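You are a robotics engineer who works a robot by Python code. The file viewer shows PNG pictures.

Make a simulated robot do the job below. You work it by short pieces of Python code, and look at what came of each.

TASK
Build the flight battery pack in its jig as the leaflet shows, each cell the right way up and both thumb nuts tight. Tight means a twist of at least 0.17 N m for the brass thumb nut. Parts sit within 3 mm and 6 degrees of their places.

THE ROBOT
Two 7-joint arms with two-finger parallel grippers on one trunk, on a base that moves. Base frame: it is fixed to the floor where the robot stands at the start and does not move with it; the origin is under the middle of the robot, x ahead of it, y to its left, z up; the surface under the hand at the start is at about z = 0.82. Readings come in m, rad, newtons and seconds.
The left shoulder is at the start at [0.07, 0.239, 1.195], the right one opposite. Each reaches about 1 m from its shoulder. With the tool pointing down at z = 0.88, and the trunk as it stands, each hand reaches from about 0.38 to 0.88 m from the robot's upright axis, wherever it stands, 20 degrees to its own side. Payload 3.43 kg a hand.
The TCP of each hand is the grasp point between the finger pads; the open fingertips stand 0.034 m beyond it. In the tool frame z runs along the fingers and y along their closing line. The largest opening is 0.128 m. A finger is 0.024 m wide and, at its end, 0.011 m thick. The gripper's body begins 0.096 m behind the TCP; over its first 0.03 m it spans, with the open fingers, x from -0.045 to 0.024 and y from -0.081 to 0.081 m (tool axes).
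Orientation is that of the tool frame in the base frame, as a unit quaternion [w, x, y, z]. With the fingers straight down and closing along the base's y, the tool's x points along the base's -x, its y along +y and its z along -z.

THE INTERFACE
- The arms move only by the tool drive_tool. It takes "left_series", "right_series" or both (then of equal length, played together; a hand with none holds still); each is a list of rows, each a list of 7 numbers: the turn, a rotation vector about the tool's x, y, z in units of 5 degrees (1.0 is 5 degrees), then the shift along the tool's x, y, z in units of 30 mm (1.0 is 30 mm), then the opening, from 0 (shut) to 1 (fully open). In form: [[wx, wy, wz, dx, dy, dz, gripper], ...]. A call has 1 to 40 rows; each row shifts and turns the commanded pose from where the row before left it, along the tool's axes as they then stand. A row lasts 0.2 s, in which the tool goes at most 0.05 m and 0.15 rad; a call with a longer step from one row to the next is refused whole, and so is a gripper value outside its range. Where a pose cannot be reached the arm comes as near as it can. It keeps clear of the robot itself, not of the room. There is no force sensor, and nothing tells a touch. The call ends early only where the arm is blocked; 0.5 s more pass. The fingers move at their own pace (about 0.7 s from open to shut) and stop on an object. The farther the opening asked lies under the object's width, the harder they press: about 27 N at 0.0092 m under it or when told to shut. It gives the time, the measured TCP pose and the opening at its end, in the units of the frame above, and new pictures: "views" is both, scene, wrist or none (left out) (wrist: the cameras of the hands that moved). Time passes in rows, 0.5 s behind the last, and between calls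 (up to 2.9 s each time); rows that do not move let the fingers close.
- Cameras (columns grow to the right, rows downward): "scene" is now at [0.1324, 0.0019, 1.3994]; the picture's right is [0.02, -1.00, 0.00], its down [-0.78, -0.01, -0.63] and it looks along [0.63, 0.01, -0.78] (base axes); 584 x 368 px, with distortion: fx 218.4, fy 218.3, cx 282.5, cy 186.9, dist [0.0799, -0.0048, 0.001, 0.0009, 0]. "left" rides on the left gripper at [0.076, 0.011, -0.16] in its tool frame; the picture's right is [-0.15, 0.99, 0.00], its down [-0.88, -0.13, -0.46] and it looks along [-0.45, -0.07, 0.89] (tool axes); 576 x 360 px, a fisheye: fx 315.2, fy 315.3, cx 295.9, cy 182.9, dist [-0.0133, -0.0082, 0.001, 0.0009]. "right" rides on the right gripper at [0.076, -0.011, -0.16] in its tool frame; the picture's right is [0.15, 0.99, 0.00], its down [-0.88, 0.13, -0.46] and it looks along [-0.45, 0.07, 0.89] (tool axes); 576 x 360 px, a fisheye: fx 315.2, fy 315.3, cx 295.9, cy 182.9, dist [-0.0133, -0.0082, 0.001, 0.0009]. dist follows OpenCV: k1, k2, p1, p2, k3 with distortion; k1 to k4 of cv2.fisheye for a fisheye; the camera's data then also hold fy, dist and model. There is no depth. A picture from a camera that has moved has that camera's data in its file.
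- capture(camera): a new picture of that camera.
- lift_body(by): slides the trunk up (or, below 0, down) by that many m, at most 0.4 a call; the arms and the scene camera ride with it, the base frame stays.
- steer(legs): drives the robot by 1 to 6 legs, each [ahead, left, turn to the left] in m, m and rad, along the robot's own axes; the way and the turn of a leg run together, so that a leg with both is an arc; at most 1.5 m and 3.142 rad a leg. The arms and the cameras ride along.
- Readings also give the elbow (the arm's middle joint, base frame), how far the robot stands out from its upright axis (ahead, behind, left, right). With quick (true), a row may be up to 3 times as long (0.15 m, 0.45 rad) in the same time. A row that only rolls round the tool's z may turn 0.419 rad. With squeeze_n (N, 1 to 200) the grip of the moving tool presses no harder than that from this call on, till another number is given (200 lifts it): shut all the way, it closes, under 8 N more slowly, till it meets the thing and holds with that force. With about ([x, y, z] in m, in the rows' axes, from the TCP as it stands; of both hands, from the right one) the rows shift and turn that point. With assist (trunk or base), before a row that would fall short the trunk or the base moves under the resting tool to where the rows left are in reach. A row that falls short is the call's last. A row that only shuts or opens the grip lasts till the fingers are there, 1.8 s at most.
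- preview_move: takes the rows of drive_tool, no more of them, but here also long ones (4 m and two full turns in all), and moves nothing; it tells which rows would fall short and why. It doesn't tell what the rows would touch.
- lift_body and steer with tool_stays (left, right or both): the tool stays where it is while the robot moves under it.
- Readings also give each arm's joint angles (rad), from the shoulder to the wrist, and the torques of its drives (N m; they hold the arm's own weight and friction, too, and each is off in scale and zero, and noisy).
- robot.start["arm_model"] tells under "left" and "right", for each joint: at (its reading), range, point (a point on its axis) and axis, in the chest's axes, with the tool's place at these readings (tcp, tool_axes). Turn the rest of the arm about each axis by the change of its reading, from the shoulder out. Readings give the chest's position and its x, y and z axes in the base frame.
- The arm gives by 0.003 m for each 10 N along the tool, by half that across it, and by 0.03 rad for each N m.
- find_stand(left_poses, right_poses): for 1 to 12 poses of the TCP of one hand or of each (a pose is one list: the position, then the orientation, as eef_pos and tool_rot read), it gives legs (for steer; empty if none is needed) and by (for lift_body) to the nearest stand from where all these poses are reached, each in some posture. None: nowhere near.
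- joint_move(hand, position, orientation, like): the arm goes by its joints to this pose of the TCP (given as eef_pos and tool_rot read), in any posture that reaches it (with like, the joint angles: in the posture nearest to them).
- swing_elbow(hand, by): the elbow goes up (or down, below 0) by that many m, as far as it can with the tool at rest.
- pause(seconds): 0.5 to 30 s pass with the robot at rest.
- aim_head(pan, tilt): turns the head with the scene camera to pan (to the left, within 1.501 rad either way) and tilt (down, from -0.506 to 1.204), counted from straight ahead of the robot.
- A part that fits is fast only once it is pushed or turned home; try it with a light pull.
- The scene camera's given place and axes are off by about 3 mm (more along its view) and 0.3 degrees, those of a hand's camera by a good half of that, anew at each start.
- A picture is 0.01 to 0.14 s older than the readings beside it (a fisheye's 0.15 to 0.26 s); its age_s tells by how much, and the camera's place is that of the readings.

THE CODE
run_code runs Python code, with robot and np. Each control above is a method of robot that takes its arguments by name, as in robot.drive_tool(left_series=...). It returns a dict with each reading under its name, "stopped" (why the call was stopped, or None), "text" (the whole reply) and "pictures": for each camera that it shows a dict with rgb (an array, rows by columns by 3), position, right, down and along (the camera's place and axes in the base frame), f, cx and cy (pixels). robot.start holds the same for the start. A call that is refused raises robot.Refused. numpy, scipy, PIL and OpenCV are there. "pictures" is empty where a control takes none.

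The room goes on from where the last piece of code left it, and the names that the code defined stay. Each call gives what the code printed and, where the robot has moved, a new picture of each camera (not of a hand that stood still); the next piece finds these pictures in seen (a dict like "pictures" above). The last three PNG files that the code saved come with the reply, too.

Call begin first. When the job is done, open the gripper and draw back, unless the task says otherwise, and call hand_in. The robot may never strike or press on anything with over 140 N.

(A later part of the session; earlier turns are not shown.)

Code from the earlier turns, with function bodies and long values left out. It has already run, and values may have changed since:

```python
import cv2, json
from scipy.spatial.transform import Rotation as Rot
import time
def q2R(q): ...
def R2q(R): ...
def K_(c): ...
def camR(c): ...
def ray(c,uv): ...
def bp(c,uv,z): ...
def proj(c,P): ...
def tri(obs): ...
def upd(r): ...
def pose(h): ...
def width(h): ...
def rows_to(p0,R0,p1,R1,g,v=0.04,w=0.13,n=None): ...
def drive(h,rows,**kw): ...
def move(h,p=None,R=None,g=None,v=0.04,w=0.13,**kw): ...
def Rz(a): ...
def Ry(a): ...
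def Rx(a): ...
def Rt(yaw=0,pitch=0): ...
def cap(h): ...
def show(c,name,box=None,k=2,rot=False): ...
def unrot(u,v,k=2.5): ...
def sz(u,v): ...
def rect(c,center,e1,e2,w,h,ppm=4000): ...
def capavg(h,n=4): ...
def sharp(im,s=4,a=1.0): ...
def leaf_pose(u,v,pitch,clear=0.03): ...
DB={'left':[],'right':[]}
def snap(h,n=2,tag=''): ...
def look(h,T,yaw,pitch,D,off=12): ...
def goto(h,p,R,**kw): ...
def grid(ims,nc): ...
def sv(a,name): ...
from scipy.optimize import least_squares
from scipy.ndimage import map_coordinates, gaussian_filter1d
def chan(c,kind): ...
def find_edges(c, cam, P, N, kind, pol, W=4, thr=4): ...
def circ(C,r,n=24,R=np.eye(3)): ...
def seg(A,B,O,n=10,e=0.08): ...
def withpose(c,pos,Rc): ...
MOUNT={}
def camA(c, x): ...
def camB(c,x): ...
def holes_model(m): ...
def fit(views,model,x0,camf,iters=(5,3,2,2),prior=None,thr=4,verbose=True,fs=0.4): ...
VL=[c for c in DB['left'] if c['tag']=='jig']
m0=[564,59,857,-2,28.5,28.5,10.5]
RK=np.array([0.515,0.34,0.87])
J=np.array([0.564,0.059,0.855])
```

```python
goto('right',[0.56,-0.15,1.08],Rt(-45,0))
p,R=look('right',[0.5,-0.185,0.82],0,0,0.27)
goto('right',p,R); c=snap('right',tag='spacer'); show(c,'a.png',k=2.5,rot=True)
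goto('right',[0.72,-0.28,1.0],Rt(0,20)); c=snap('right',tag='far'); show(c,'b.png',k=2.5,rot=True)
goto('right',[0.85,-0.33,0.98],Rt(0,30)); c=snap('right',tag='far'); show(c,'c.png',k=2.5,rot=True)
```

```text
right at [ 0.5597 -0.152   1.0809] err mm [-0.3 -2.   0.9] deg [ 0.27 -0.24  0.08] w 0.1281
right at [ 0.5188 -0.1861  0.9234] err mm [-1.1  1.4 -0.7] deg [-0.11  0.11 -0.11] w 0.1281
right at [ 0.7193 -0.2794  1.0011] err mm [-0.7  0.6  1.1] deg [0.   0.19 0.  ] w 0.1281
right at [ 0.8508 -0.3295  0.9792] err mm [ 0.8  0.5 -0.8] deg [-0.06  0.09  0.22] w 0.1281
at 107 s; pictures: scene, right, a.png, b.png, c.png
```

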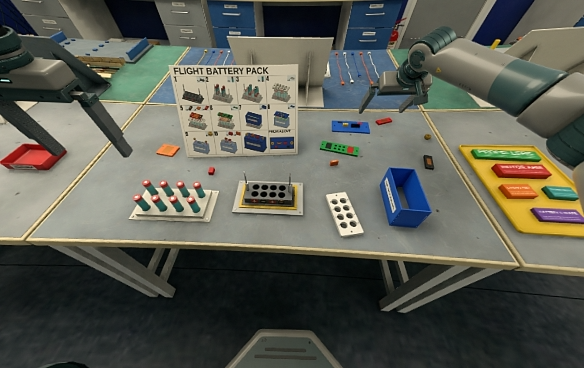

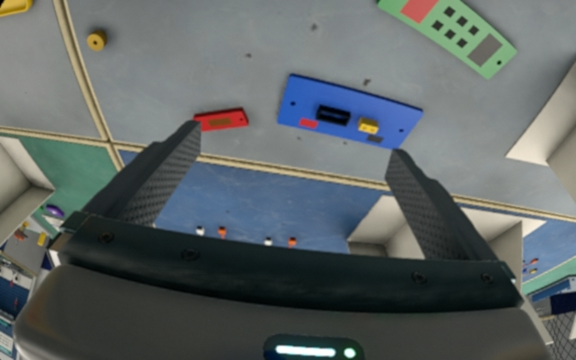

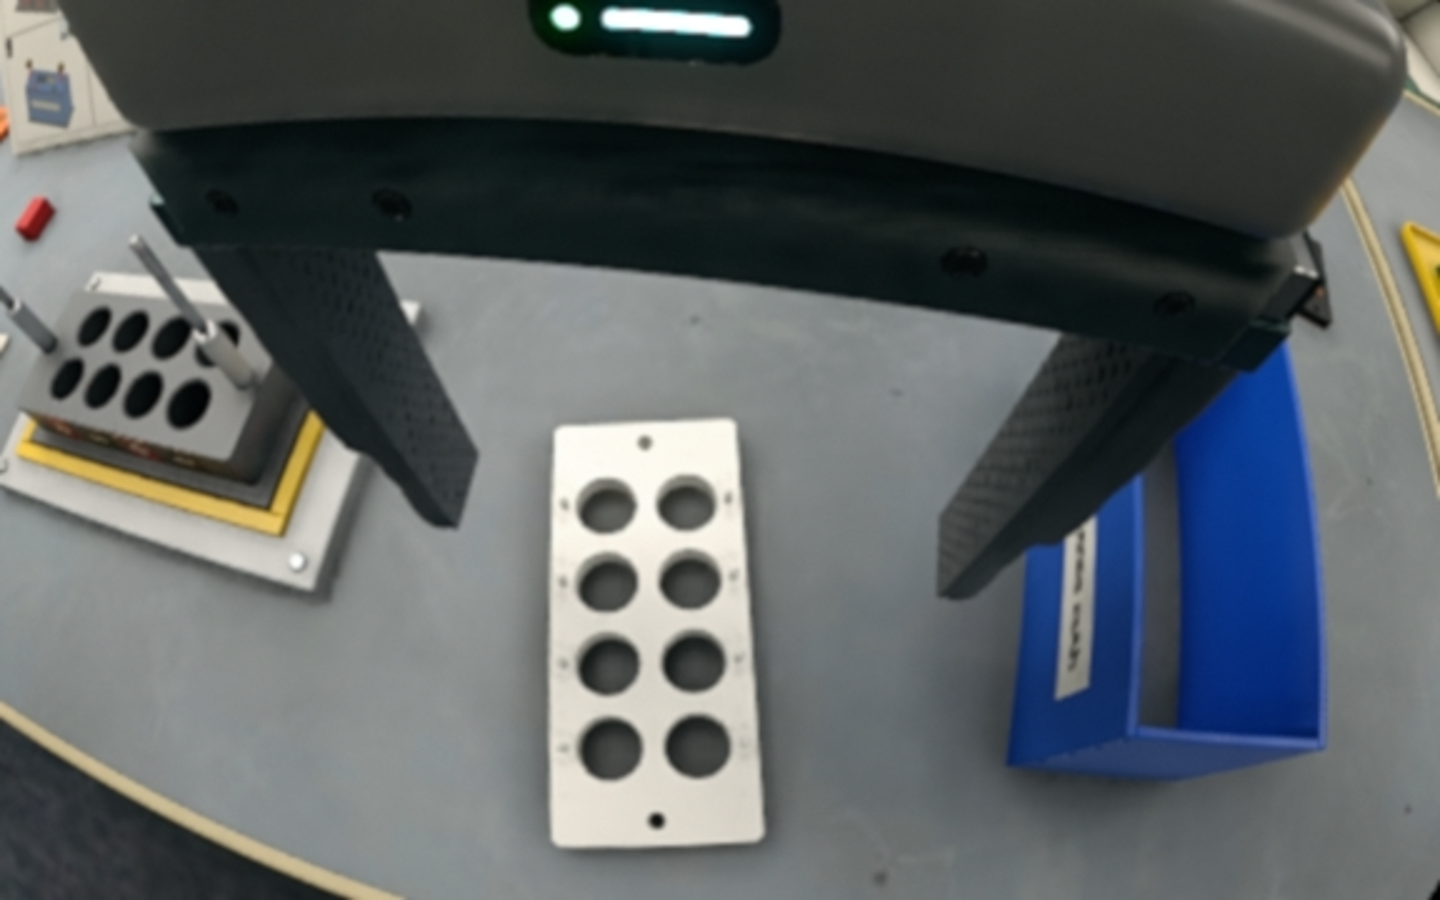

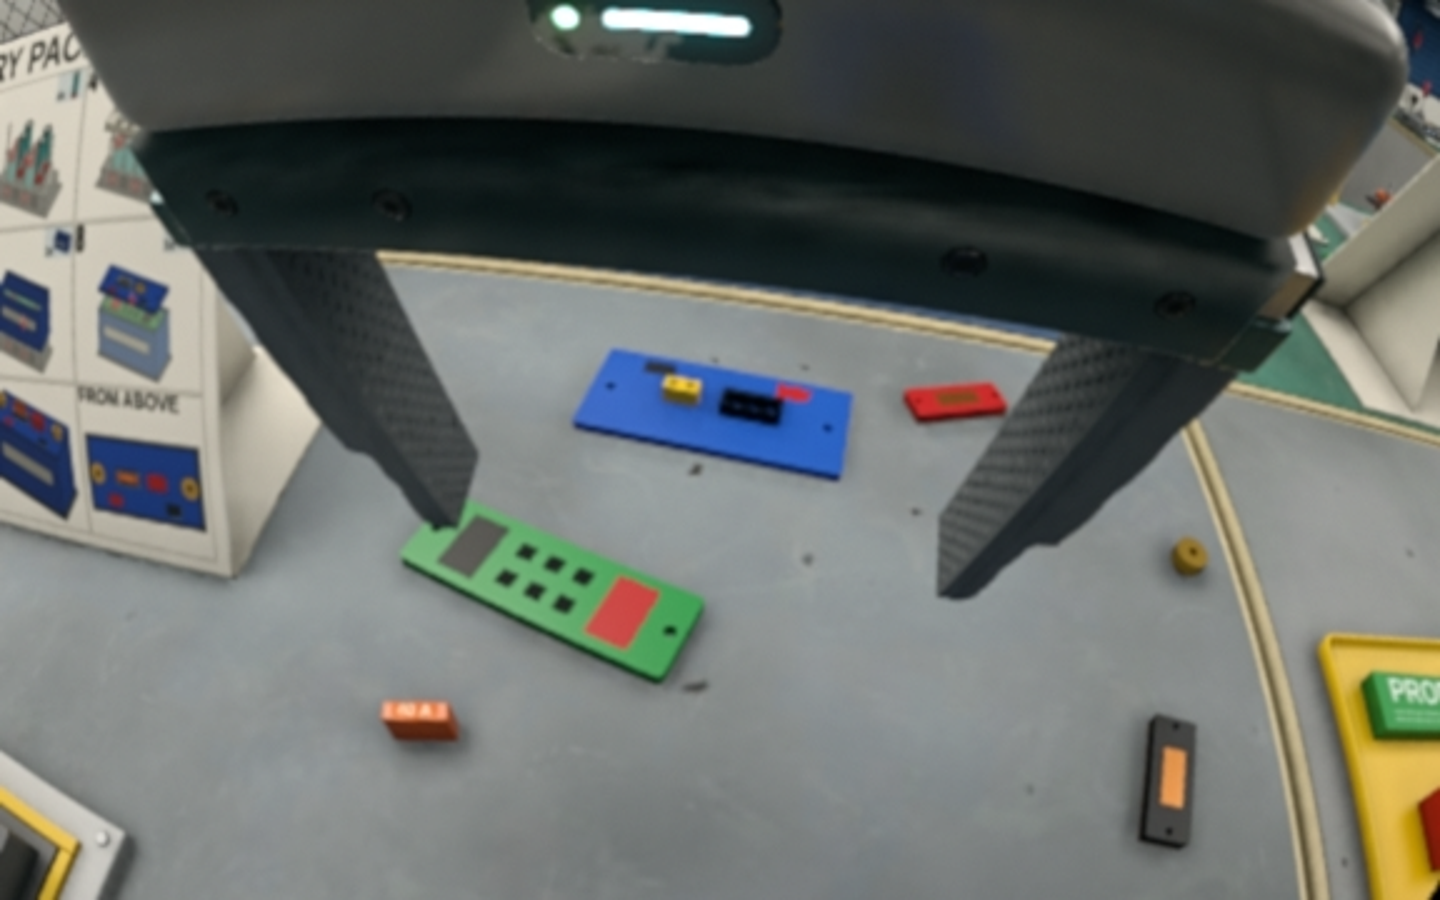

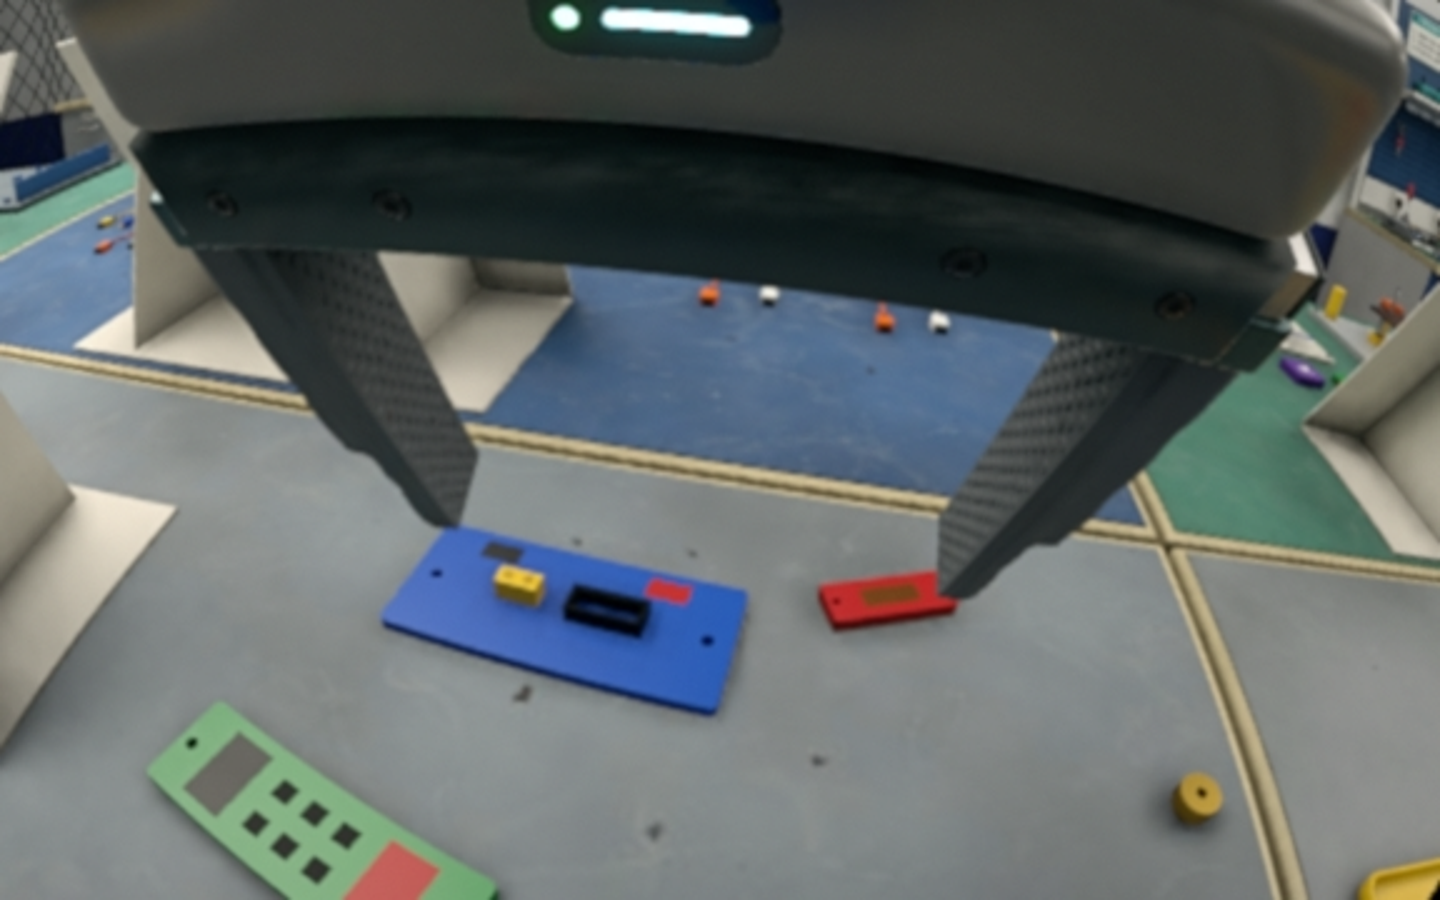

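```python
goto('right',[0.6,-0.33,1.08],Rt(0,0))
goto('left',[0.72,0.55,1.08],Rt(0,20)); c=snap('left',tag='far'); show(c,'a.png',k=2.5,rot=True)
goto('left',[0.88,0.54,1.05],Rt(-30,30)); c=snap('left',tag='far'); show(c,'b.png',k=2.5,rot=True)
```

```text
right at [ 0.6014 -0.3283  1.0788] err mm [ 1.4  1.7 -1.2] deg [-0.11 -0.46 -0.34] w 0.1281
left at [0.7191 0.5523 1.0795] err mm [-0.9  2.3 -0.5] deg [0.11 0.3  0.02] w 0.1281
NOT DONE [0.88, 0.54, 1.05] left hand would fall short: row 1, 2, 3, 4 (row 1: joint 7 at its end (1 is at the shoulder); short by 0.022 m and 0.07 rad; no clear posture reaches the last pose from here; it does with the base 0.1 m ahead and 0.0 to the left; it does with the tool turned by [0.384, -0.227, 0.262] rad about the base axes; with assist the robot looks for a place from which the rows are in reach)
at 112 s; pictures: scene, right, left, a.png, b.png
```

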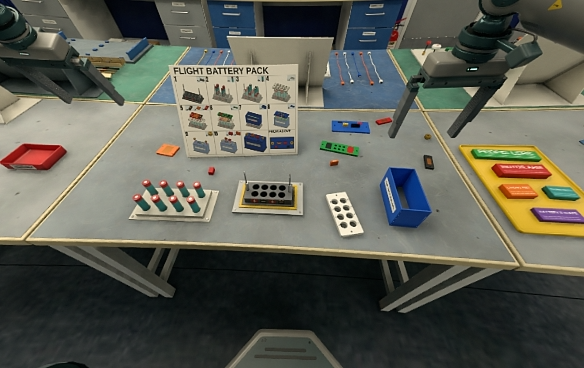

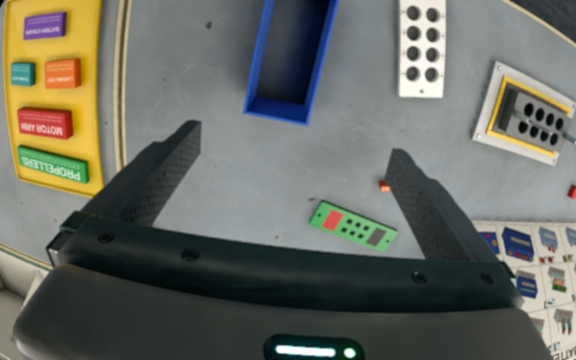

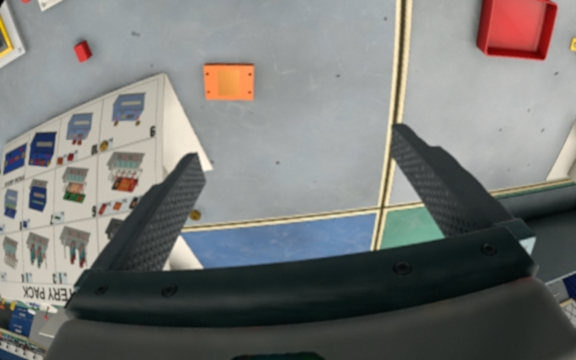

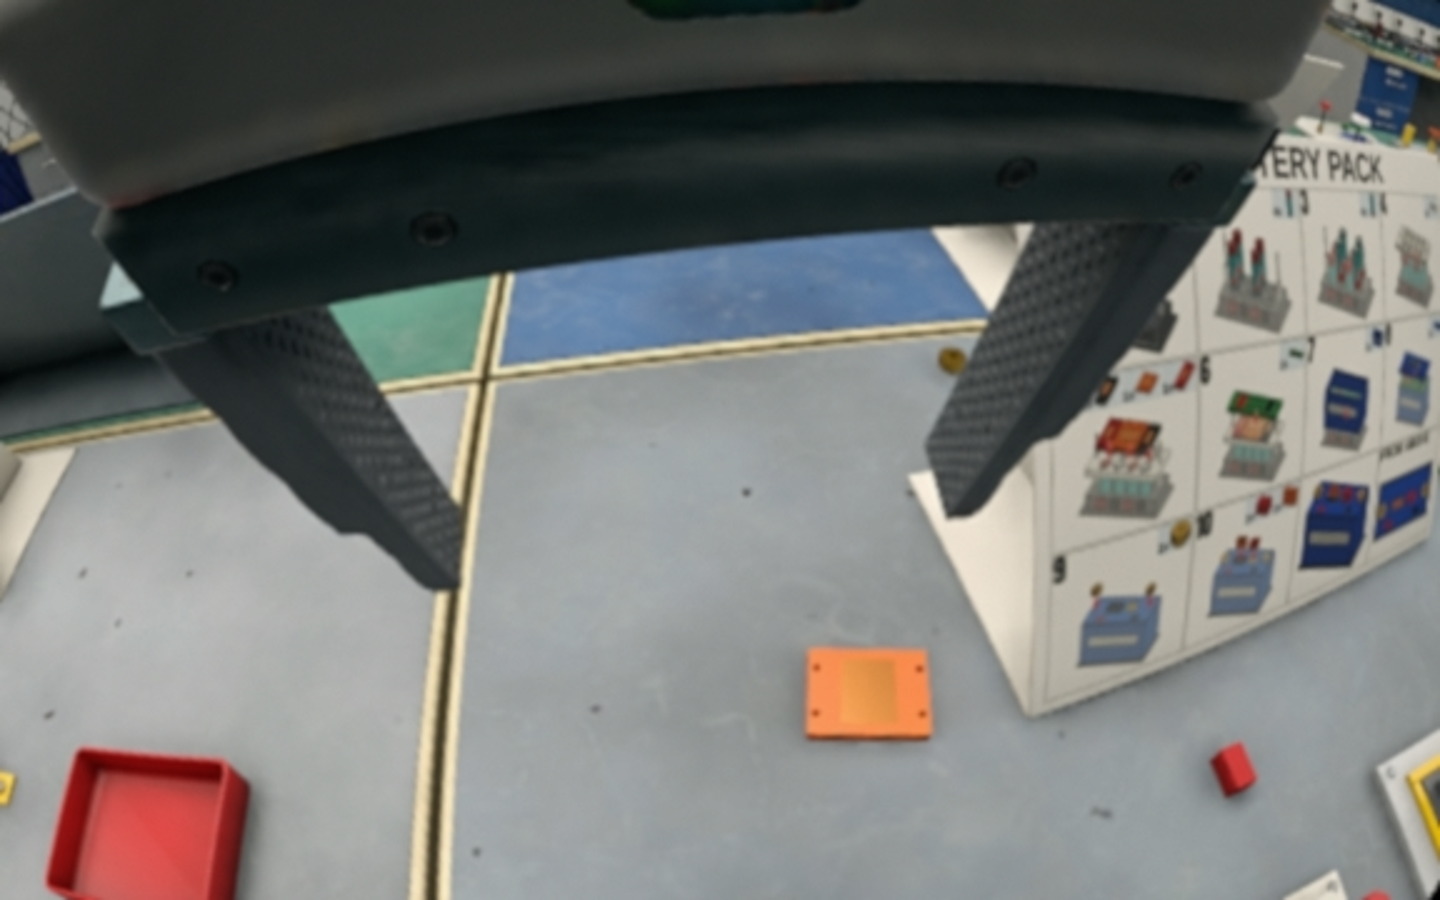

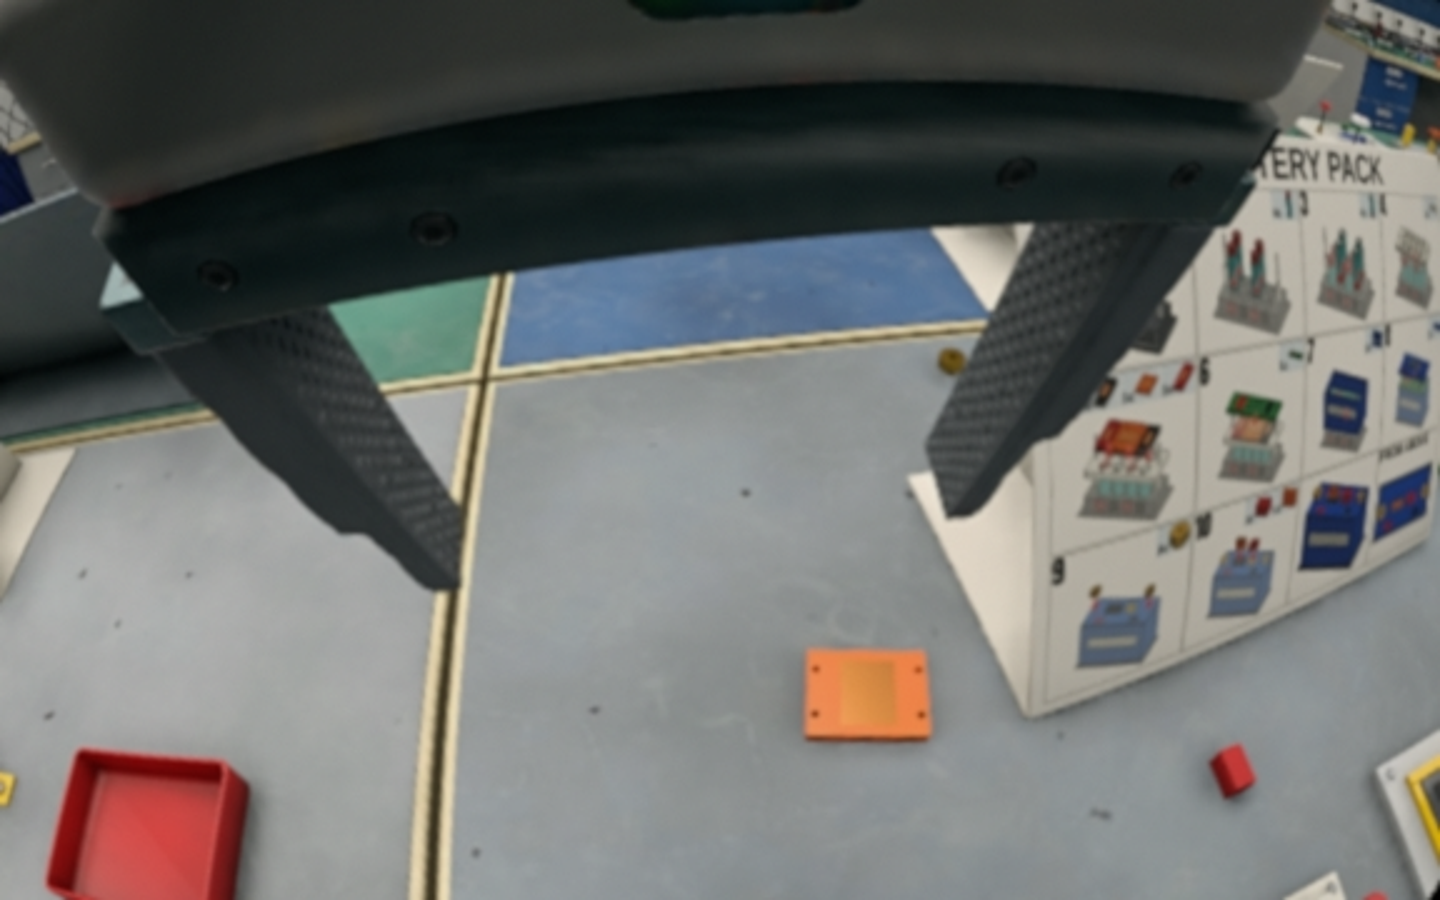

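```python
print('nut2',bp(DB['left'][-1],(195,216),0.825))
goto('left',[0.55,0.42,1.08],Rt(0,0))
E1=np.array([0,-1.,0]);E2=np.array([-1.,0,0])
VR=[c for c in DB['left'] if c['tag']=='rack']
sv(grid([rect(c,[0.515,0.34,0.89],E1,E2,0.28,0.18,2000) for c in VR],3),'a.png')
sv(grid([rect(c,[0.515,0.34,0.82],E1,E2,0.28,0.18,2000) for c in VR],3),'b.png')
sv(grid([rect(c,[0.564,0.059,0.82],E1,E2,0.28,0.18,2000) for c in VL[:6]],3),'c.png')
```

```text
nut2 [1.0549 0.3117 0.825 ]
left at [0.5497 0.4209 1.0804] err mm [-0.3  0.9  0.4] deg [-0.23 -0.34  0.  ] w 0.1281
at 114 s; pictures: scene, left, a.png, b.png, c.png
```

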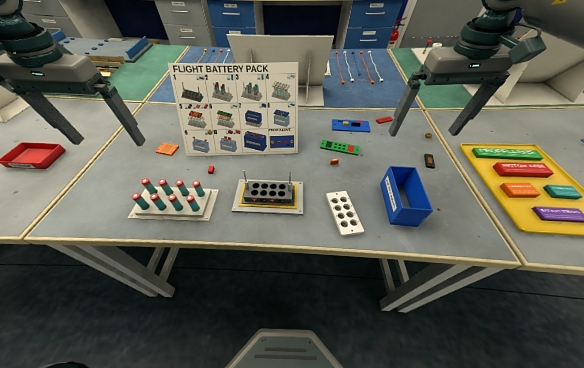

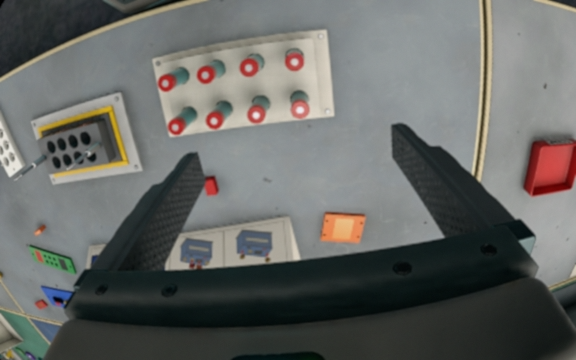

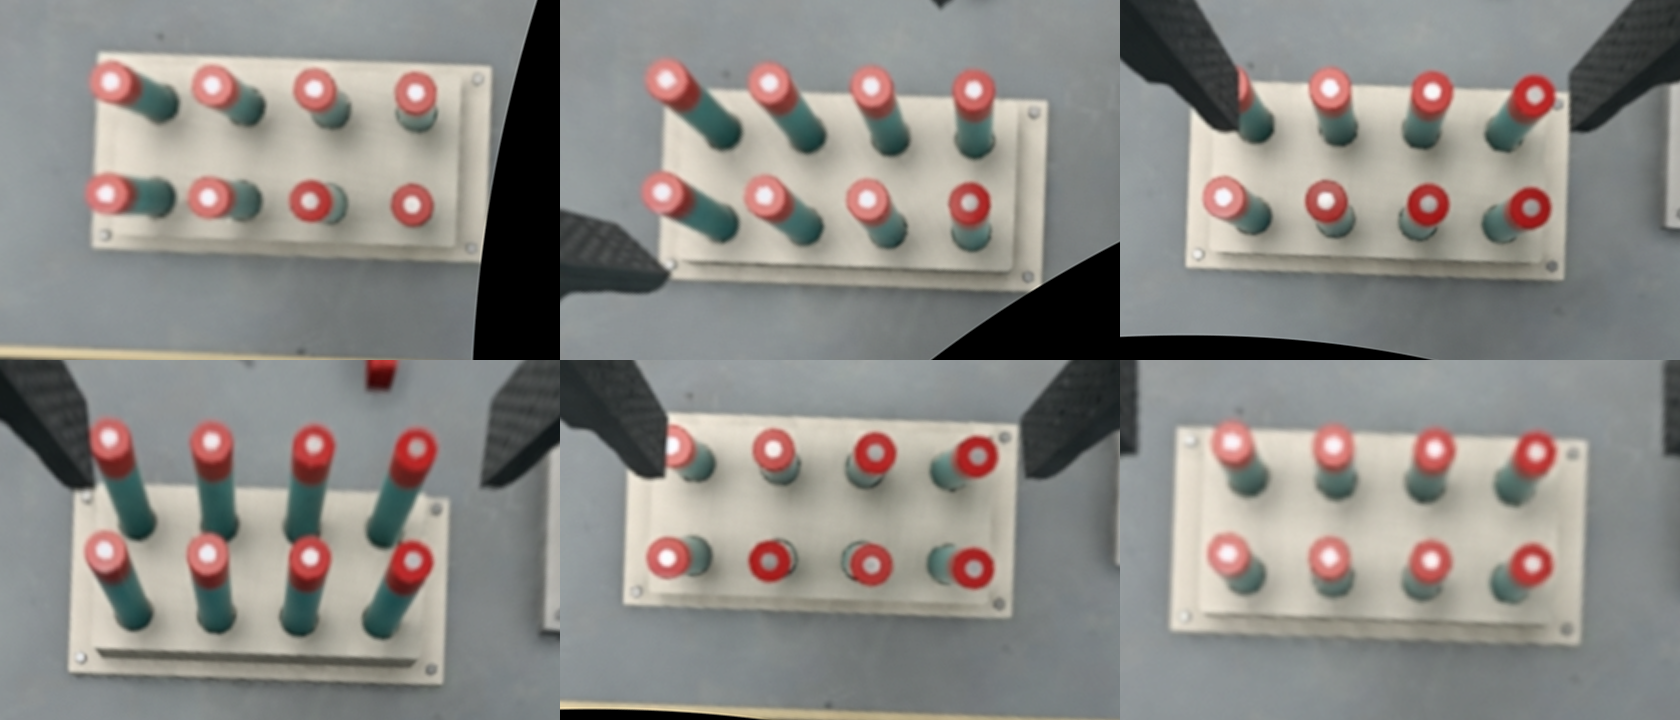

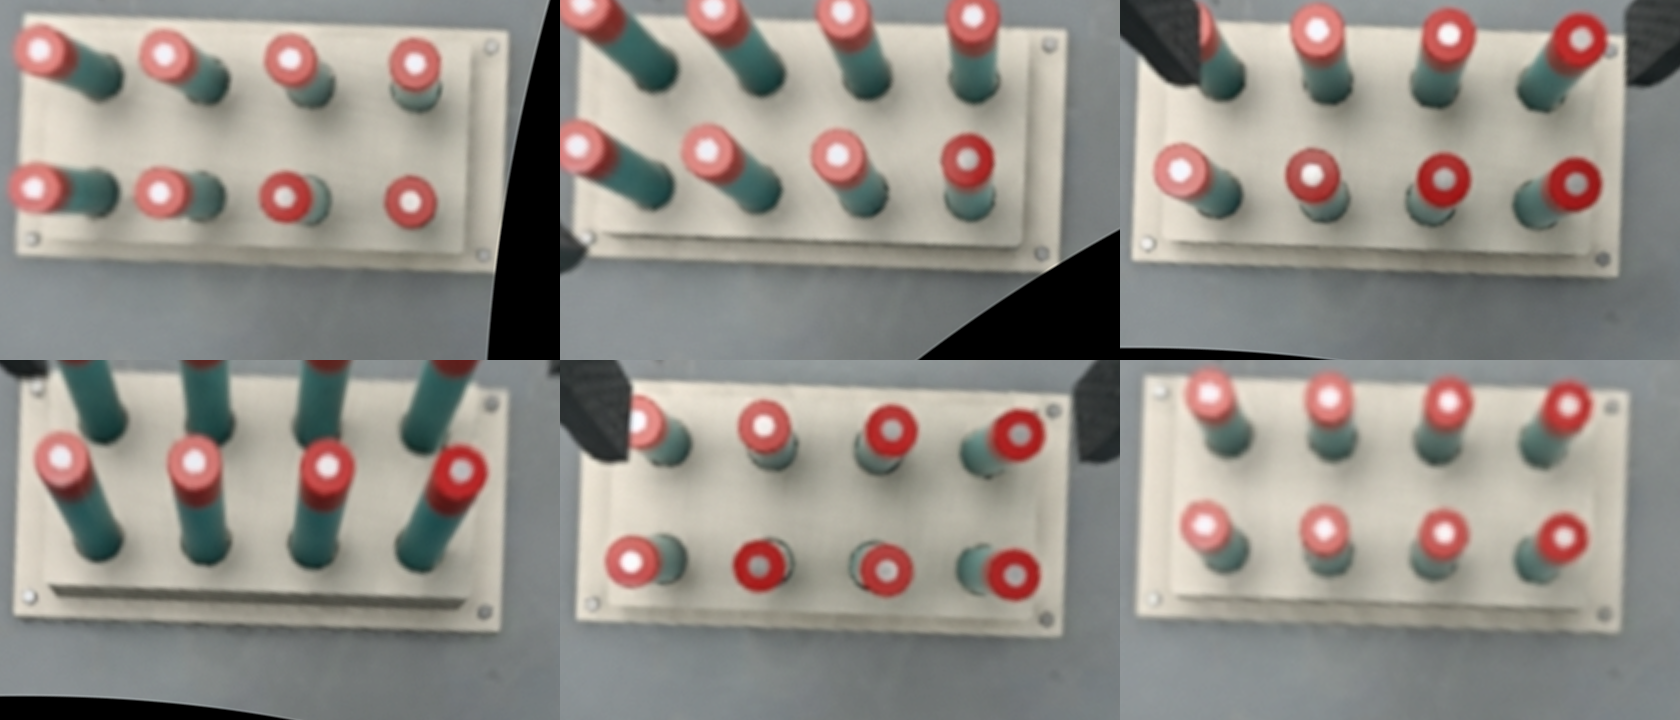

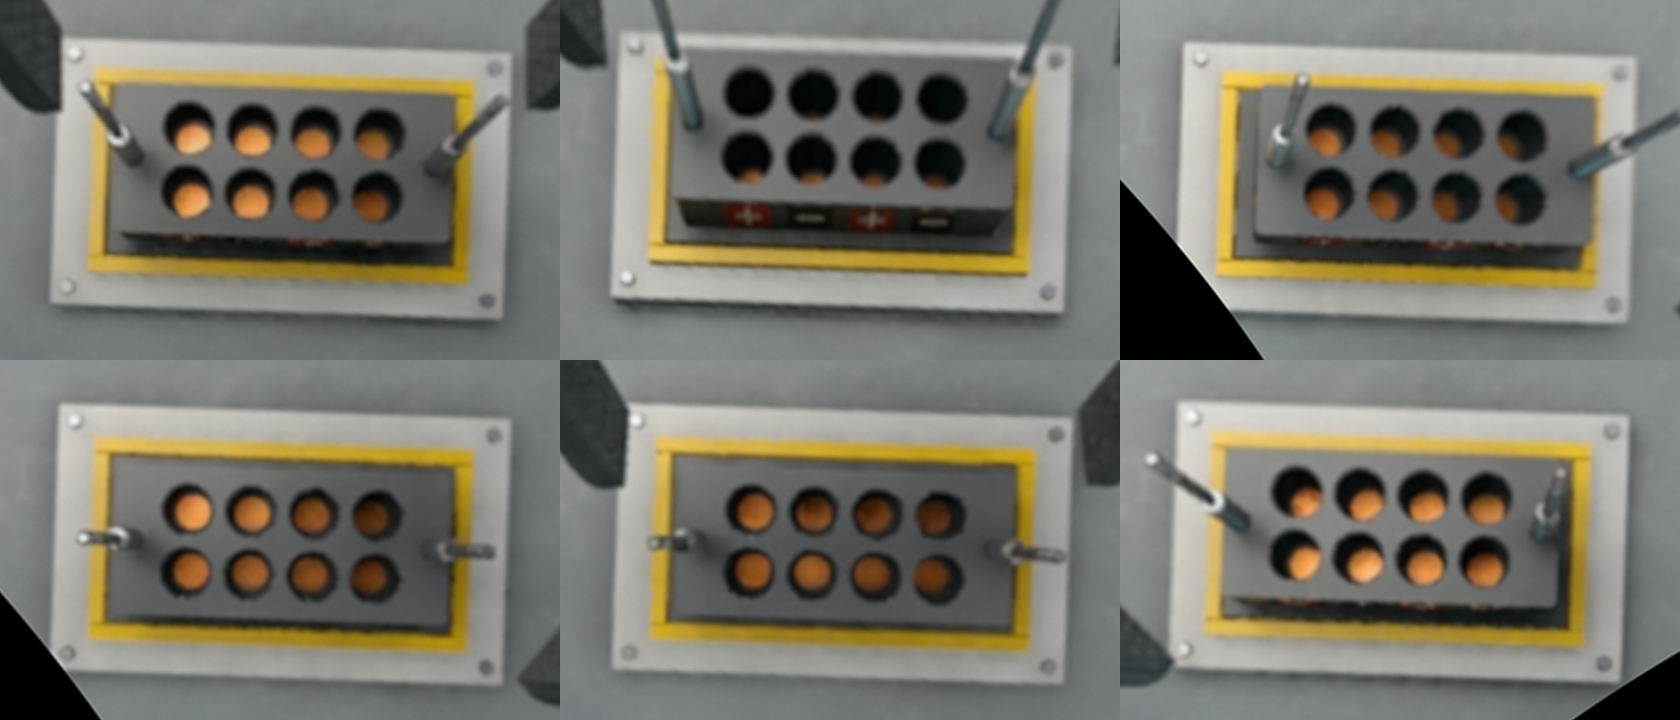

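```python
from scipy.sparse import lil_matrix
def Ed(g,kind,pol,vis=None): return dict(P=g[0],T=g[1],O=g[2],kind=kind,pol=pol,vis=vis)
def box_sil(C,R,hx,hy,z0,z1,kind,pol,n=(8,12),which='sil'):
    # C origin (3), R rotation, half sizes, z0<z1 local; silhouettes or top edges
    out=[];C=np.array(C,float)
    for ax,sg in((0,1),(0,-1),(1,1),(1,-1)):
        o=np.zeros(3);o[ax]=sg; t=np.zeros(3);t[1-ax]=1; h=(hx,hy)[ax]; l=(hx,hy)[1-ax]; O=R@o; F=C+R@(o*h)
        for z,near in((z0,True),(z1,False)):
            if which=='top' and near: continue
            if which=='far' and near: continue
            g=seg(C+R@(o*h-t*l+[0,0,z]),C+R@(o*h+t*l+[0,0,z]),O,n[1-ax] if ax==1 else n[1])
            if which=='top': vis=None
            else: vis=(lambda cp,O=O,F=F,near=near:((cp-F)@O>0)==near)
            out.append(Ed(g,kind,pol,vis))
    return out
def finger_mask(c,extra=0.002):
    h=c['h'];t,Rm=MOUNT[h];cam=withpose(c,t,Rm);w=c['w']/2
    M=np.ones(c['rgb'].shape[:2],np.uint8)
    for sg in(1,-1):
        pts=[]
        for z,hx,th in((0.034+extra,0.012,0.011),(0.0,0.013,0.02),(-0.04,0.016,0.025),(-0.096,0.02,0.03)):
            for a in(-hx-extra,hx+extra):
                for b in(w-extra,w+th+extra): pts.append([a,sg*b,z])
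        cv2.fillConvexPoly(M,cv2.convexHull(proj(cam,np.array(pts)).round().astype(np.int32)),0)
    poly=[(60,262),(165,266),(300,258),(430,236),(540,216),(575,216),(575,359),(0,359),(0,262)] if h=='left' else [(0,205),(75,205),(200,232),(300,245),(420,253),(520,256),(575,256),(575,359),(0,359)]
    cv2.fillPoly(M,[np.array(poly,np.int32)],0)
    c['mask']=M; return M
for h in DB:
    MOUNT[h]=(np.mean([(c['position']-c['p'])@c['R'] for c in DB[h]],0),Rot.from_matrix([c['R'].T@camR(c) for c in DB[h]]).mean().as_matrix())
    print(h,MOUNT[h][0],np.std([(c['position']-c['p'])@c['R'] for c in DB[h]],0))
    for c in DB[h]: finger_mask(c)
def meas(c,cam,edges,W,thr):
    out=[]
    for e in edges:
        u,nn,ok,b=find_edges(c,cam,e['P'],(e['T'],e['O']),e['kind'],e['pol'],W,thr)
        if e['vis'] is not None: ok=ok&e['vis'](cam['position'])
        out.append((u,nn,ok))
    return [np.concatenate([o[k] for o in out]) for k in range(3)]
def overlay(c,cam,edges,box=None,k=4,ob=None,rot=False):
    P=np.concatenate([e['P'][np.ones(len(e['P']),bool)&(e['vis'](cam['position']) if e['vis'] is not None else True)] for e in edges]); u=proj(cam,P)
    if box is None: box=(int(max(0,u[:,0].min()-12)),int(max(0,u[:,1].min()-12)),int(min(575,u[:,0].max()+12)),int(min(359,u[:,1].max()+12)))
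    im=cv2.resize(c['rgb'][box[1]:box[3],box[0]:box[2]],None,fx=k,fy=k,interpolation=cv2.INTER_CUBIC)
    for q in u: cv2.circle(im,(int((q[0]-box[0]+.5)*k),int((q[1]-box[1]+.5)*k)),1,(0,255,0),-1)
    if ob is not None:
        for q in ob[0][ob[2]]: cv2.circle(im,(int((q[0]-box[0]+.5)*k),int((q[1]-box[1]+.5)*k)),1,(255,0,255),-1)
    return im[::-1,::-1].copy() if rot else im
def jig_model(m):
    # cx,cy,yaw, zhole,pc,pr,r, plate hx,hy,z0,z1, yellow hx,hy,z1
    R=Rz(m[2]);C=np.array([m[0],m[1],0])*1e-3;out=[]
    for i in range(4):
        for j in range(2):
            out.append(Ed(circ(C+R@np.array([(j-.5)*m[5],(1.5-i)*m[4],m[3]])*1e-3,m[6]*1e-3,16),'b',1))
    out+=box_sil(C,R,m[7]*1e-3,m[8]*1e-3,m[9]*1e-3,m[10]*1e-3,'l',-1,which='top')
    out+=box_sil(C,R,m[11]*1e-3,m[12]*1e-3,m[10]*1e-3,m[13]*1e-3,'y',-1)
    return out
def rack_model(m):
    # cx,cy,yaw,hx,hy,z1, zdot, rdot, 8x(x,y)
    R=Rz(m[2]);C=np.array([m[0],m[1],0])*1e-3
    out=box_sil(C,R,m[3]*1e-3,m[4]*1e-3,0.815,m[5]*1e-3,'l',-1,which='far')
    for k in range(8): out.append(Ed(circ([m[8+2*k]*1e-3,m[9+2*k]*1e-3,m[6]*1e-3],m[7]*1e-3,12),'red',1))
    return out
mj=[564,59,-2.2,857,28,28,11.3,66,113,815,822,49,94,826]
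cells0=[]
for i in range(4):
    for j in range(2): cells0+=list(np.array([533.5,347])+(Rz(-2.2)@np.array([(j-.5)*55,(1.5-i)*50,0]))[:2])
mr=[530,349,-2.2,60,122,820,892,4]+cells0
def camAB(c,x=np.zeros(6),d=np.zeros(6)):
    # mean of the two pose readings, mount correction x (camera frame), view correction d (base frame about the camera)
    if '_ab' not in c:
        a=camA(c,np.zeros(6));b=camB(c,np.zeros(6))
        c['_ab']=((a['position']+b['position'])/2,Rot.from_matrix([camR(a),camR(b)]).mean().as_matrix())
    p,Rc=c['_ab']
    return withpose(c,p+Rc@x[:3]*1e-3+d[:3]*1e-3,Rot.from_rotvec(d[3:]*1e-3).as_matrix()@Rc@Rot.from_rotvec(x[3:6]*1e-3).as_matrix())
sv(grid([overlay(c,camAB(c),jig_model(mj),k=3) for c in VL[:2]]+[overlay(c,camAB(c),rack_model(mr),k=3) for c in VR[:2]],2),'a.png')
```

```text
left [ 0.0757  0.0115 -0.1599] [0.0011 0.0008 0.0009]
right [ 0.076  -0.0113 -0.159 ] [0.0008 0.0008 0.0006]
at 114 s; pictures: a.png
```

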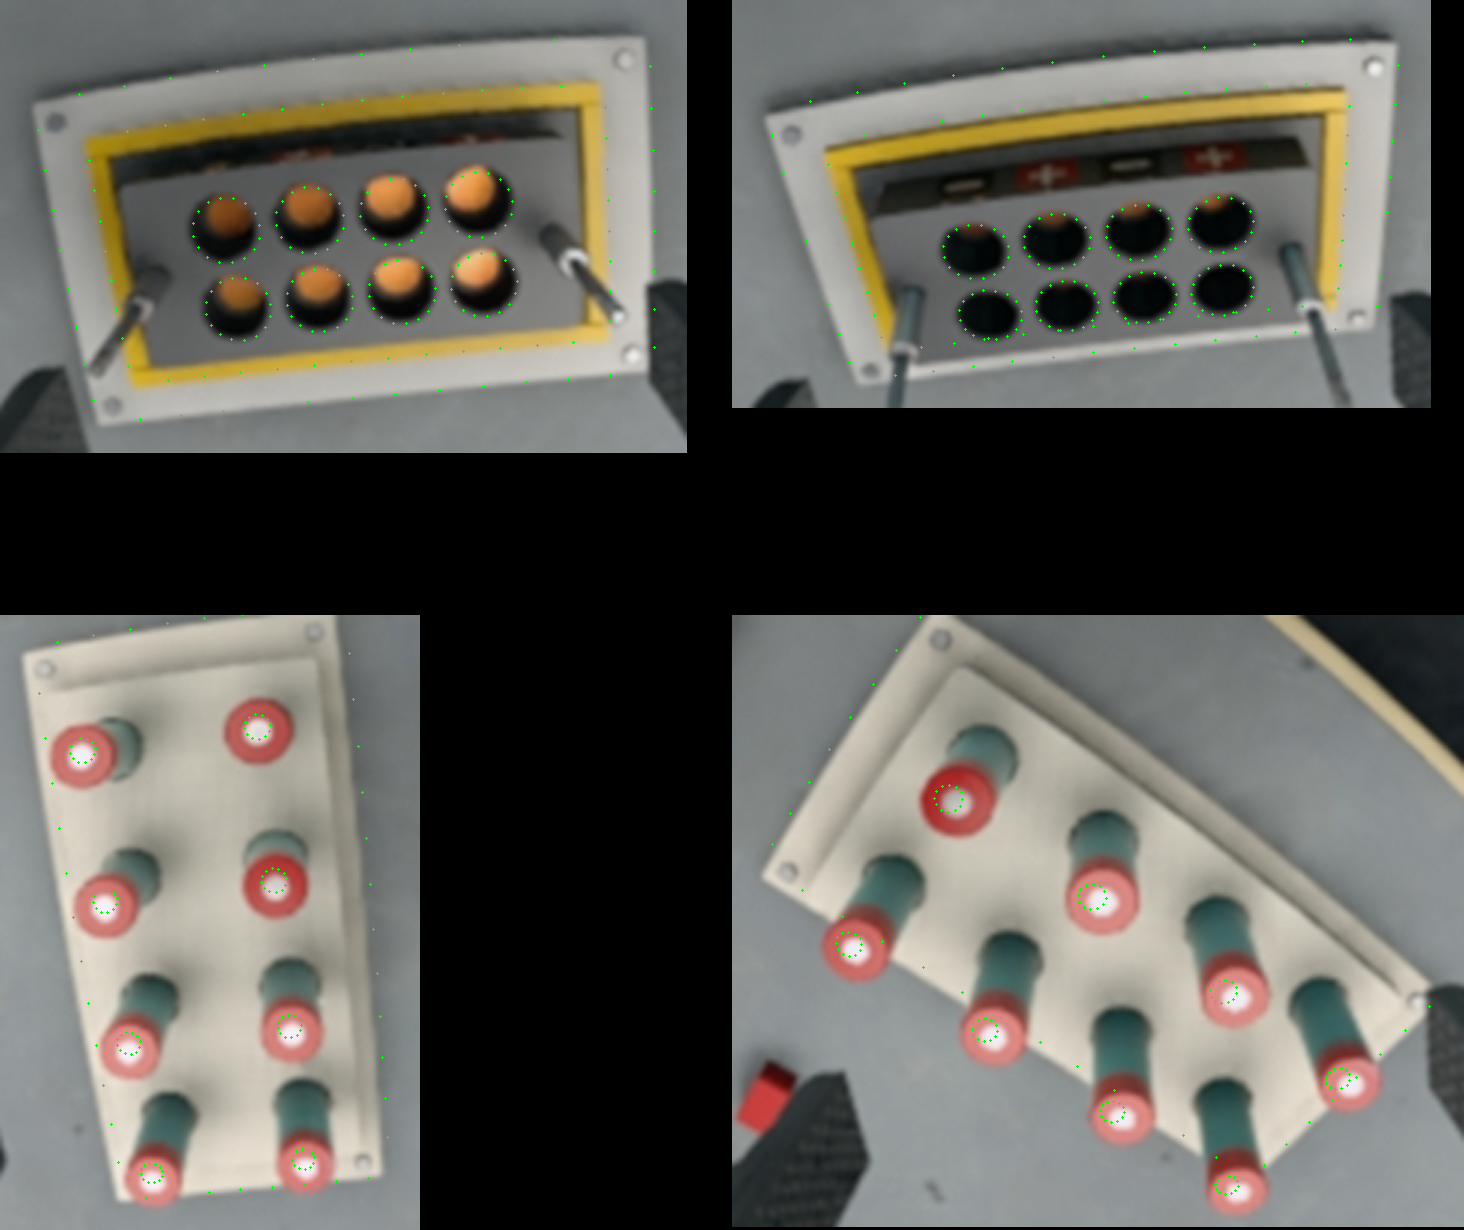

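```python
def BA(views,model,m0,X0,iters=(4,3,2,2),sp=0.5,sr=1.0,thr=4,fixX=False,mprior=None,wpx=1/0.6,verbose=True,D0=None):
    nv=len(views);nm=len(m0); hs=['left','right']
    x=np.r_[m0,X0['left'],X0['right'],np.zeros(6*nv) if D0 is None else np.ravel(D0)].astype(float); Xp=x[nm:nm+12].copy()
    def cams(x): return [camAB(c,x[nm+6*hs.index(c['h']):][:6],x[nm+12+6*i:][:6]) for i,c in enumerate(views)]
    for W in iters:
        ed=model(x[:nm]); obs=[meas(c,cam,ed,W,thr) for c,cam in zip(views,cams(x))]
        def res(x,split=False):
            P=np.concatenate([e['P'] for e in model(x[:nm])]); rr=[]
            for cam,(e,nn,ok) in zip(cams(x),obs):
                rr.append(((proj(cam,P[ok])-e[ok])*nn[ok]).sum(1) if ok.any() else np.zeros(0))
            if split: return rr
            r=np.concatenate(rr); r=np.sign(r)*np.sqrt(np.log1p((r/0.35)**2))*0.35*wpx
            D=x[nm+12:].reshape(-1,6)/np.array([sp]*3+[sr]*3)
            Xr=(x[nm:nm+12]-Xp)/(0.001 if fixX else np.tile([2,2,2,3,3,3],2))
            return np.r_[r,D.ravel(),Xr,mprior(x[:nm]) if mprior else []]
        ns=[int(o[2].sum()) for o in obs]; N=len(res(x)); Sp=lil_matrix((N,len(x)),dtype=int); k=0
        for i,n_ in enumerate(ns):
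            Sp[k:k+n_,:nm+12]=1; Sp[k:k+n_,nm+12+6*i:nm+18+6*i]=1; k+=n_
        for i in range(6*nv): Sp[k+i,nm+12+i]=1
        k+=6*nv; Sp[k:,:nm+12]=1
        from scipy.optimize._numdiff import approx_derivative, group_columns
        Sp=Sp.tocsr(); grp=group_columns(Sp)
        jac=lambda x: approx_derivative(res,x,method='2-point',abs_step=1e-3,sparsity=(Sp,grp)).toarray()
        sol=least_squares(res,x,jac=jac,method='lm',max_nfev=12) if N>len(x) else None; x=sol.x
    rr=res(x,True); cov=np.linalg.pinv(sol.jac.T@sol.jac); sd=np.sqrt(np.diag(cov))
    if verbose:
        print('m',np.round(x[:nm],2));print('sd',np.round(sd[:nm],2))
        if not fixX: print('X',np.round(x[nm:nm+12],2),np.round(sd[nm:nm+12],2))
        print('med',[round(float(np.median(np.abs(r))),2) if len(r) else None for r in rr],ns)
    return x[:nm],{'left':x[nm:nm+6],'right':x[nm+6:nm+12]},x[nm+12:].reshape(-1,6),obs
VA=[c for c in DB['left']+DB['right'] if c['tag'] in('jig','rack')]+DB['left'][:2]
def steep(edges,ang):
    for e in edges:
        v0=e['vis'];P=e['P']
        e['vis']=(lambda cp,v0=v0,P=P:(((cp-P)[:,2]/np.linalg.norm(cp-P,axis=1))>np.cos(np.radians(ang)))&(v0(cp) if v0 else True))
    return edges
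def both(m): return steep(jig_model(m[:14])+rack_model(m[14:]),48)
t0=time.time()
X={'left':np.zeros(6),'right':np.zeros(6)}
mb=np.array(mj+mr,float)
mb,X,D,obs=BA(VA,both,mb,X,iters=(4,2.5,1.5),mprior=lambda m:[(m[9]-815)/1.0])
print(time.time()-t0); print(np.round(D,2))
```

```text
code19:26: RuntimeWarning: invalid value encountered in sqrt
  rr=res(x,True); cov=np.linalg.pinv(sol.jac.T@sol.jac); sd=np.sqrt(np.diag(cov))
m [ 5.6200e+02  5.9420e+01 -1.9800e+00  8.5935e+02  2.7920e+01  2.7890e+01  1.0990e+01  6.4460e+01  1.0947e+02  8.1500e+02  8.2929e+02  4.7880e+01
  8.9690e+01  8.3635e+02  5.3193e+02  3.5029e+02 -1.9700e+00  5.9560e+01  1.1942e+02  8.2435e+02  8.9512e+02  3.9900e+00  5.0714e+02  4.2608e+02
  5.6220e+02  4.2379e+02  5.0540e+02  3.7613e+02  1.3598e+08 -2.7044e+08  5.0368e+02  3.2623e+02  5.5853e+02  3.2433e+02  5.0196e+02  2.7637e+02
  5.5679e+02  2.7445e+02]
sd [0.13 0.13 0.05 0.58 0.03 0.05 0.02 0.07 0.12 1.   0.6  0.07 0.11 0.62 0.25 0.28 0.07 0.12 0.21 0.74 0.58 0.02 0.31 0.34 0.38 0.4  0.27 0.29  nan
 0.   0.24 0.25 0.24 0.24 0.21 0.21 0.2  0.21]
X [ 0.41 -0.84  1.95 -2.11  1.37  0.52  0.39  2.58 -1.27 -2.18 -0.16  0.02] [0.23 0.37 0.57 0.74 0.63 0.8  0.31 0.46 0.59 1.   0.83 0.86]
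med [0.11, 0.2, 0.15, 0.12, 0.12, 0.13, 0.15, 0.13, 0.14, 0.16, 0.12, 0.13, 0.1, 0.17, 0.18, 0.11, 0.17, 0.21, 0.18, 0.1, 0.15, 0.13, 0.12, 0.16, 0.16, 0.15, 0.14, 0.12, 0.13, 0.16, 0.13] [254, 210, 203, 207, 287, 196, 189, 203, 198, 219, 262, 190, 114, 209, 176, 113, 247, 283, 198, 254, 210, 252, 197, 205, 191, 197, 206, 257, 206, 253, 271]
11.940326929092407
[[-0.34  0.08 -0.48 -0.18  0.44 -0.14]
 [-0.06 -0.16 -0.13 -0.09  0.01 -0.39]
 [ 0.42 -0.11 -0.04  0.06 -0.6  -0.01]
 [-0.13  0.16  0.04  0.    0.11  0.02]
 [-0.11  0.14  0.18  0.38  0.18  0.13]
 [ 0.31  0.1   0.1   0.29 -0.57 -0.37]
 [-0.25 -0.02 -0.11  0.12  0.14  0.48]
 [ 0.62  0.48  0.07  0.6  -0.8  -0.1 ]
 [ 0.44  0.05 -0.16  0.05 -0.66  0.18]
 [ 0.18  0.07 -0.33 -0.03 -0.66 -0.09]
 [ 0.15 -0.39  0.17 -0.07 -0.09  0.34]
 [-0.25  0.13 -0.15  0.13  0.47 -0.36]
 [-0.23  0.57  0.22  0.68  0.45  0.2 ]
 [ 0.04 -0.38  0.13 -0.67 -0.26 -0.31]
 [ 0.33 -0.64  0.3  -0.93 -0.42 -0.38]
 [ 0.07 -0.14 -0.26 -0.2   0.04  0.02]
 [ 0.15  0.54 -0.34  1.08 -0.35  0.25]
 [-0.47  0.2  -0.11  0.51  0.92 -0.14]
 [ 0.15  0.16 -0.02  0.22 -0.35  0.03]
 [ 0.23 -0.35 -0.44 -0.59 -0.42 -0.39]
 [-0.44 -0.4  -0.13 -0.33  0.4  -0.42]
 [-0.43  0.82  0.06  0.84  0.54 -0.26]
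 [-0.12 -0.38  0.2  -0.45  0.11  0.62]
 [ 0.28 -0.29  0.07 -0.18 -0.25 -0.26]
 [-0.68 -0.32  0.07 -0.36  0.81 -0.12]
 [ 0.94  0.2  -0.11  0.15 -1.29  0.32]
 [ 0.16  0.03  0.59 -0.18 -0.3   0.23]
 [-0.35  0.17  0.03  0.17  0.32 -0.53]
 [-0.15 -0.1  -0.05 -0.    0.31 -0.02]
 [ 0.19  0.19  0.24  0.11 -0.49  0.98]
 [-0.33 -0.12  0.45  0.24  0.32 -0.51]]
at 114 s; pictures: none, as the robot has not moved
```

```python
mb[28:30]=[560.4,374.0]; mb0=mb.copy()
mb,X2,D,obs=BA(VA,both,mb,{'left':np.zeros(6),'right':np.zeros(6)},iters=(2.5,1.5),mprior=lambda m:np.r_[(m[9]-820)/1.0,(m-mb0)/20],D0=D); X=X2
def mount(h):
    t,Rm=MOUNT[h]; return t+Rm@X[h][:3]*1e-3,Rm@Rot.from_rotvec(X[h][3:]*1e-3).as_matrix()
def toolcam(c): return withpose(c,*mount(c['h']))
def finger_edges(w,zt=0.034,hx=0.012,th=0.011):
    out=[]
    for sg in(1,-1):
        y=sg*w/2
        out.append(Ed(seg([-hx,y,zt],[hx,y,zt],[0,0,1],8,0),'l',1))
        out.append(Ed(seg([-hx,y,zt],[-hx,y,zt-0.04],[-1,0,0],8,0),'l',1))
        out.append(Ed(seg([hx,y,zt],[hx,y,zt-0.04],[-1,0,0],8,0),'l',1))
        out.append(Ed(seg([hx,y,zt],[hx,y+sg*th,zt],[0,0,1],5,0),'l',1))
    return out
cl=DB['left'][-1];cr=[c for c in DB['right'] if c['tag']=='far'][0]
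sv(grid([overlay(c,toolcam(c),finger_edges(0.128),box=b,k=8) for c,b in((cl,(130,130,230,220)),(cl,(370,105,470,195)),(cr,(130,105,230,195)),(cr,(370,130,470,220)))],2),'a.png')
print(mount('left'),mount('right'))
```

```text
m [562.    59.43  -1.98 859.35  27.92  27.89  10.98  64.46 109.48 819.99 829.28  47.88  89.7  836.33 531.94 350.29  -1.97  59.55 119.4  824.38 895.11
   3.99 507.16 426.09 561.94 424.11 505.42 376.14 560.24 374.18 503.69 326.24 558.54 324.34 501.97 276.38 556.8  274.46]
sd [0.13 0.13 0.05 0.58 0.03 0.05 0.02 0.07 0.12 1.   0.6  0.07 0.11 0.62 0.25 0.28 0.07 0.12 0.21 0.73 0.58 0.02 0.31 0.34 0.33 0.34 0.27 0.29 0.27
 0.28 0.24 0.25 0.24 0.24 0.21 0.21 0.2  0.21]
X [ 0.43 -0.85  1.95 -2.14  1.33  0.54  0.42  2.57 -1.27 -2.19 -0.23  0.03] [0.23 0.37 0.57 0.73 0.63 0.79 0.31 0.45 0.59 1.   0.82 0.85]
med [0.11, 0.2, 0.14, 0.12, 0.12, 0.13, 0.15, 0.13, 0.14, 0.16, 0.12, 0.13, 0.11, 0.16, 0.18, 0.1, 0.16, 0.19, 0.18, 0.1, 0.15, 0.14, 0.12, 0.16, 0.15, 0.15, 0.14, 0.12, 0.13, 0.15, 0.12] [254, 210, 203, 207, 299, 191, 188, 200, 196, 219, 263, 188, 130, 226, 188, 132, 261, 298, 198, 251, 210, 252, 192, 204, 191, 197, 206, 268, 206, 272, 282]
(array([ 0.0755,  0.0119, -0.1578]), array([[-0.1464, -0.8795, -0.4529],
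       [ 0.9892, -0.1309, -0.0656],
       [-0.0016, -0.4576,  0.8892]])) (array([ 0.0743, -0.0107, -0.1613]), array([[ 0.146 , -0.8797, -0.4526],
       [ 0.9893,  0.13  ,  0.0666],
       [ 0.0002, -0.4575,  0.8892]]))
at 114 s; pictures: a.png
```

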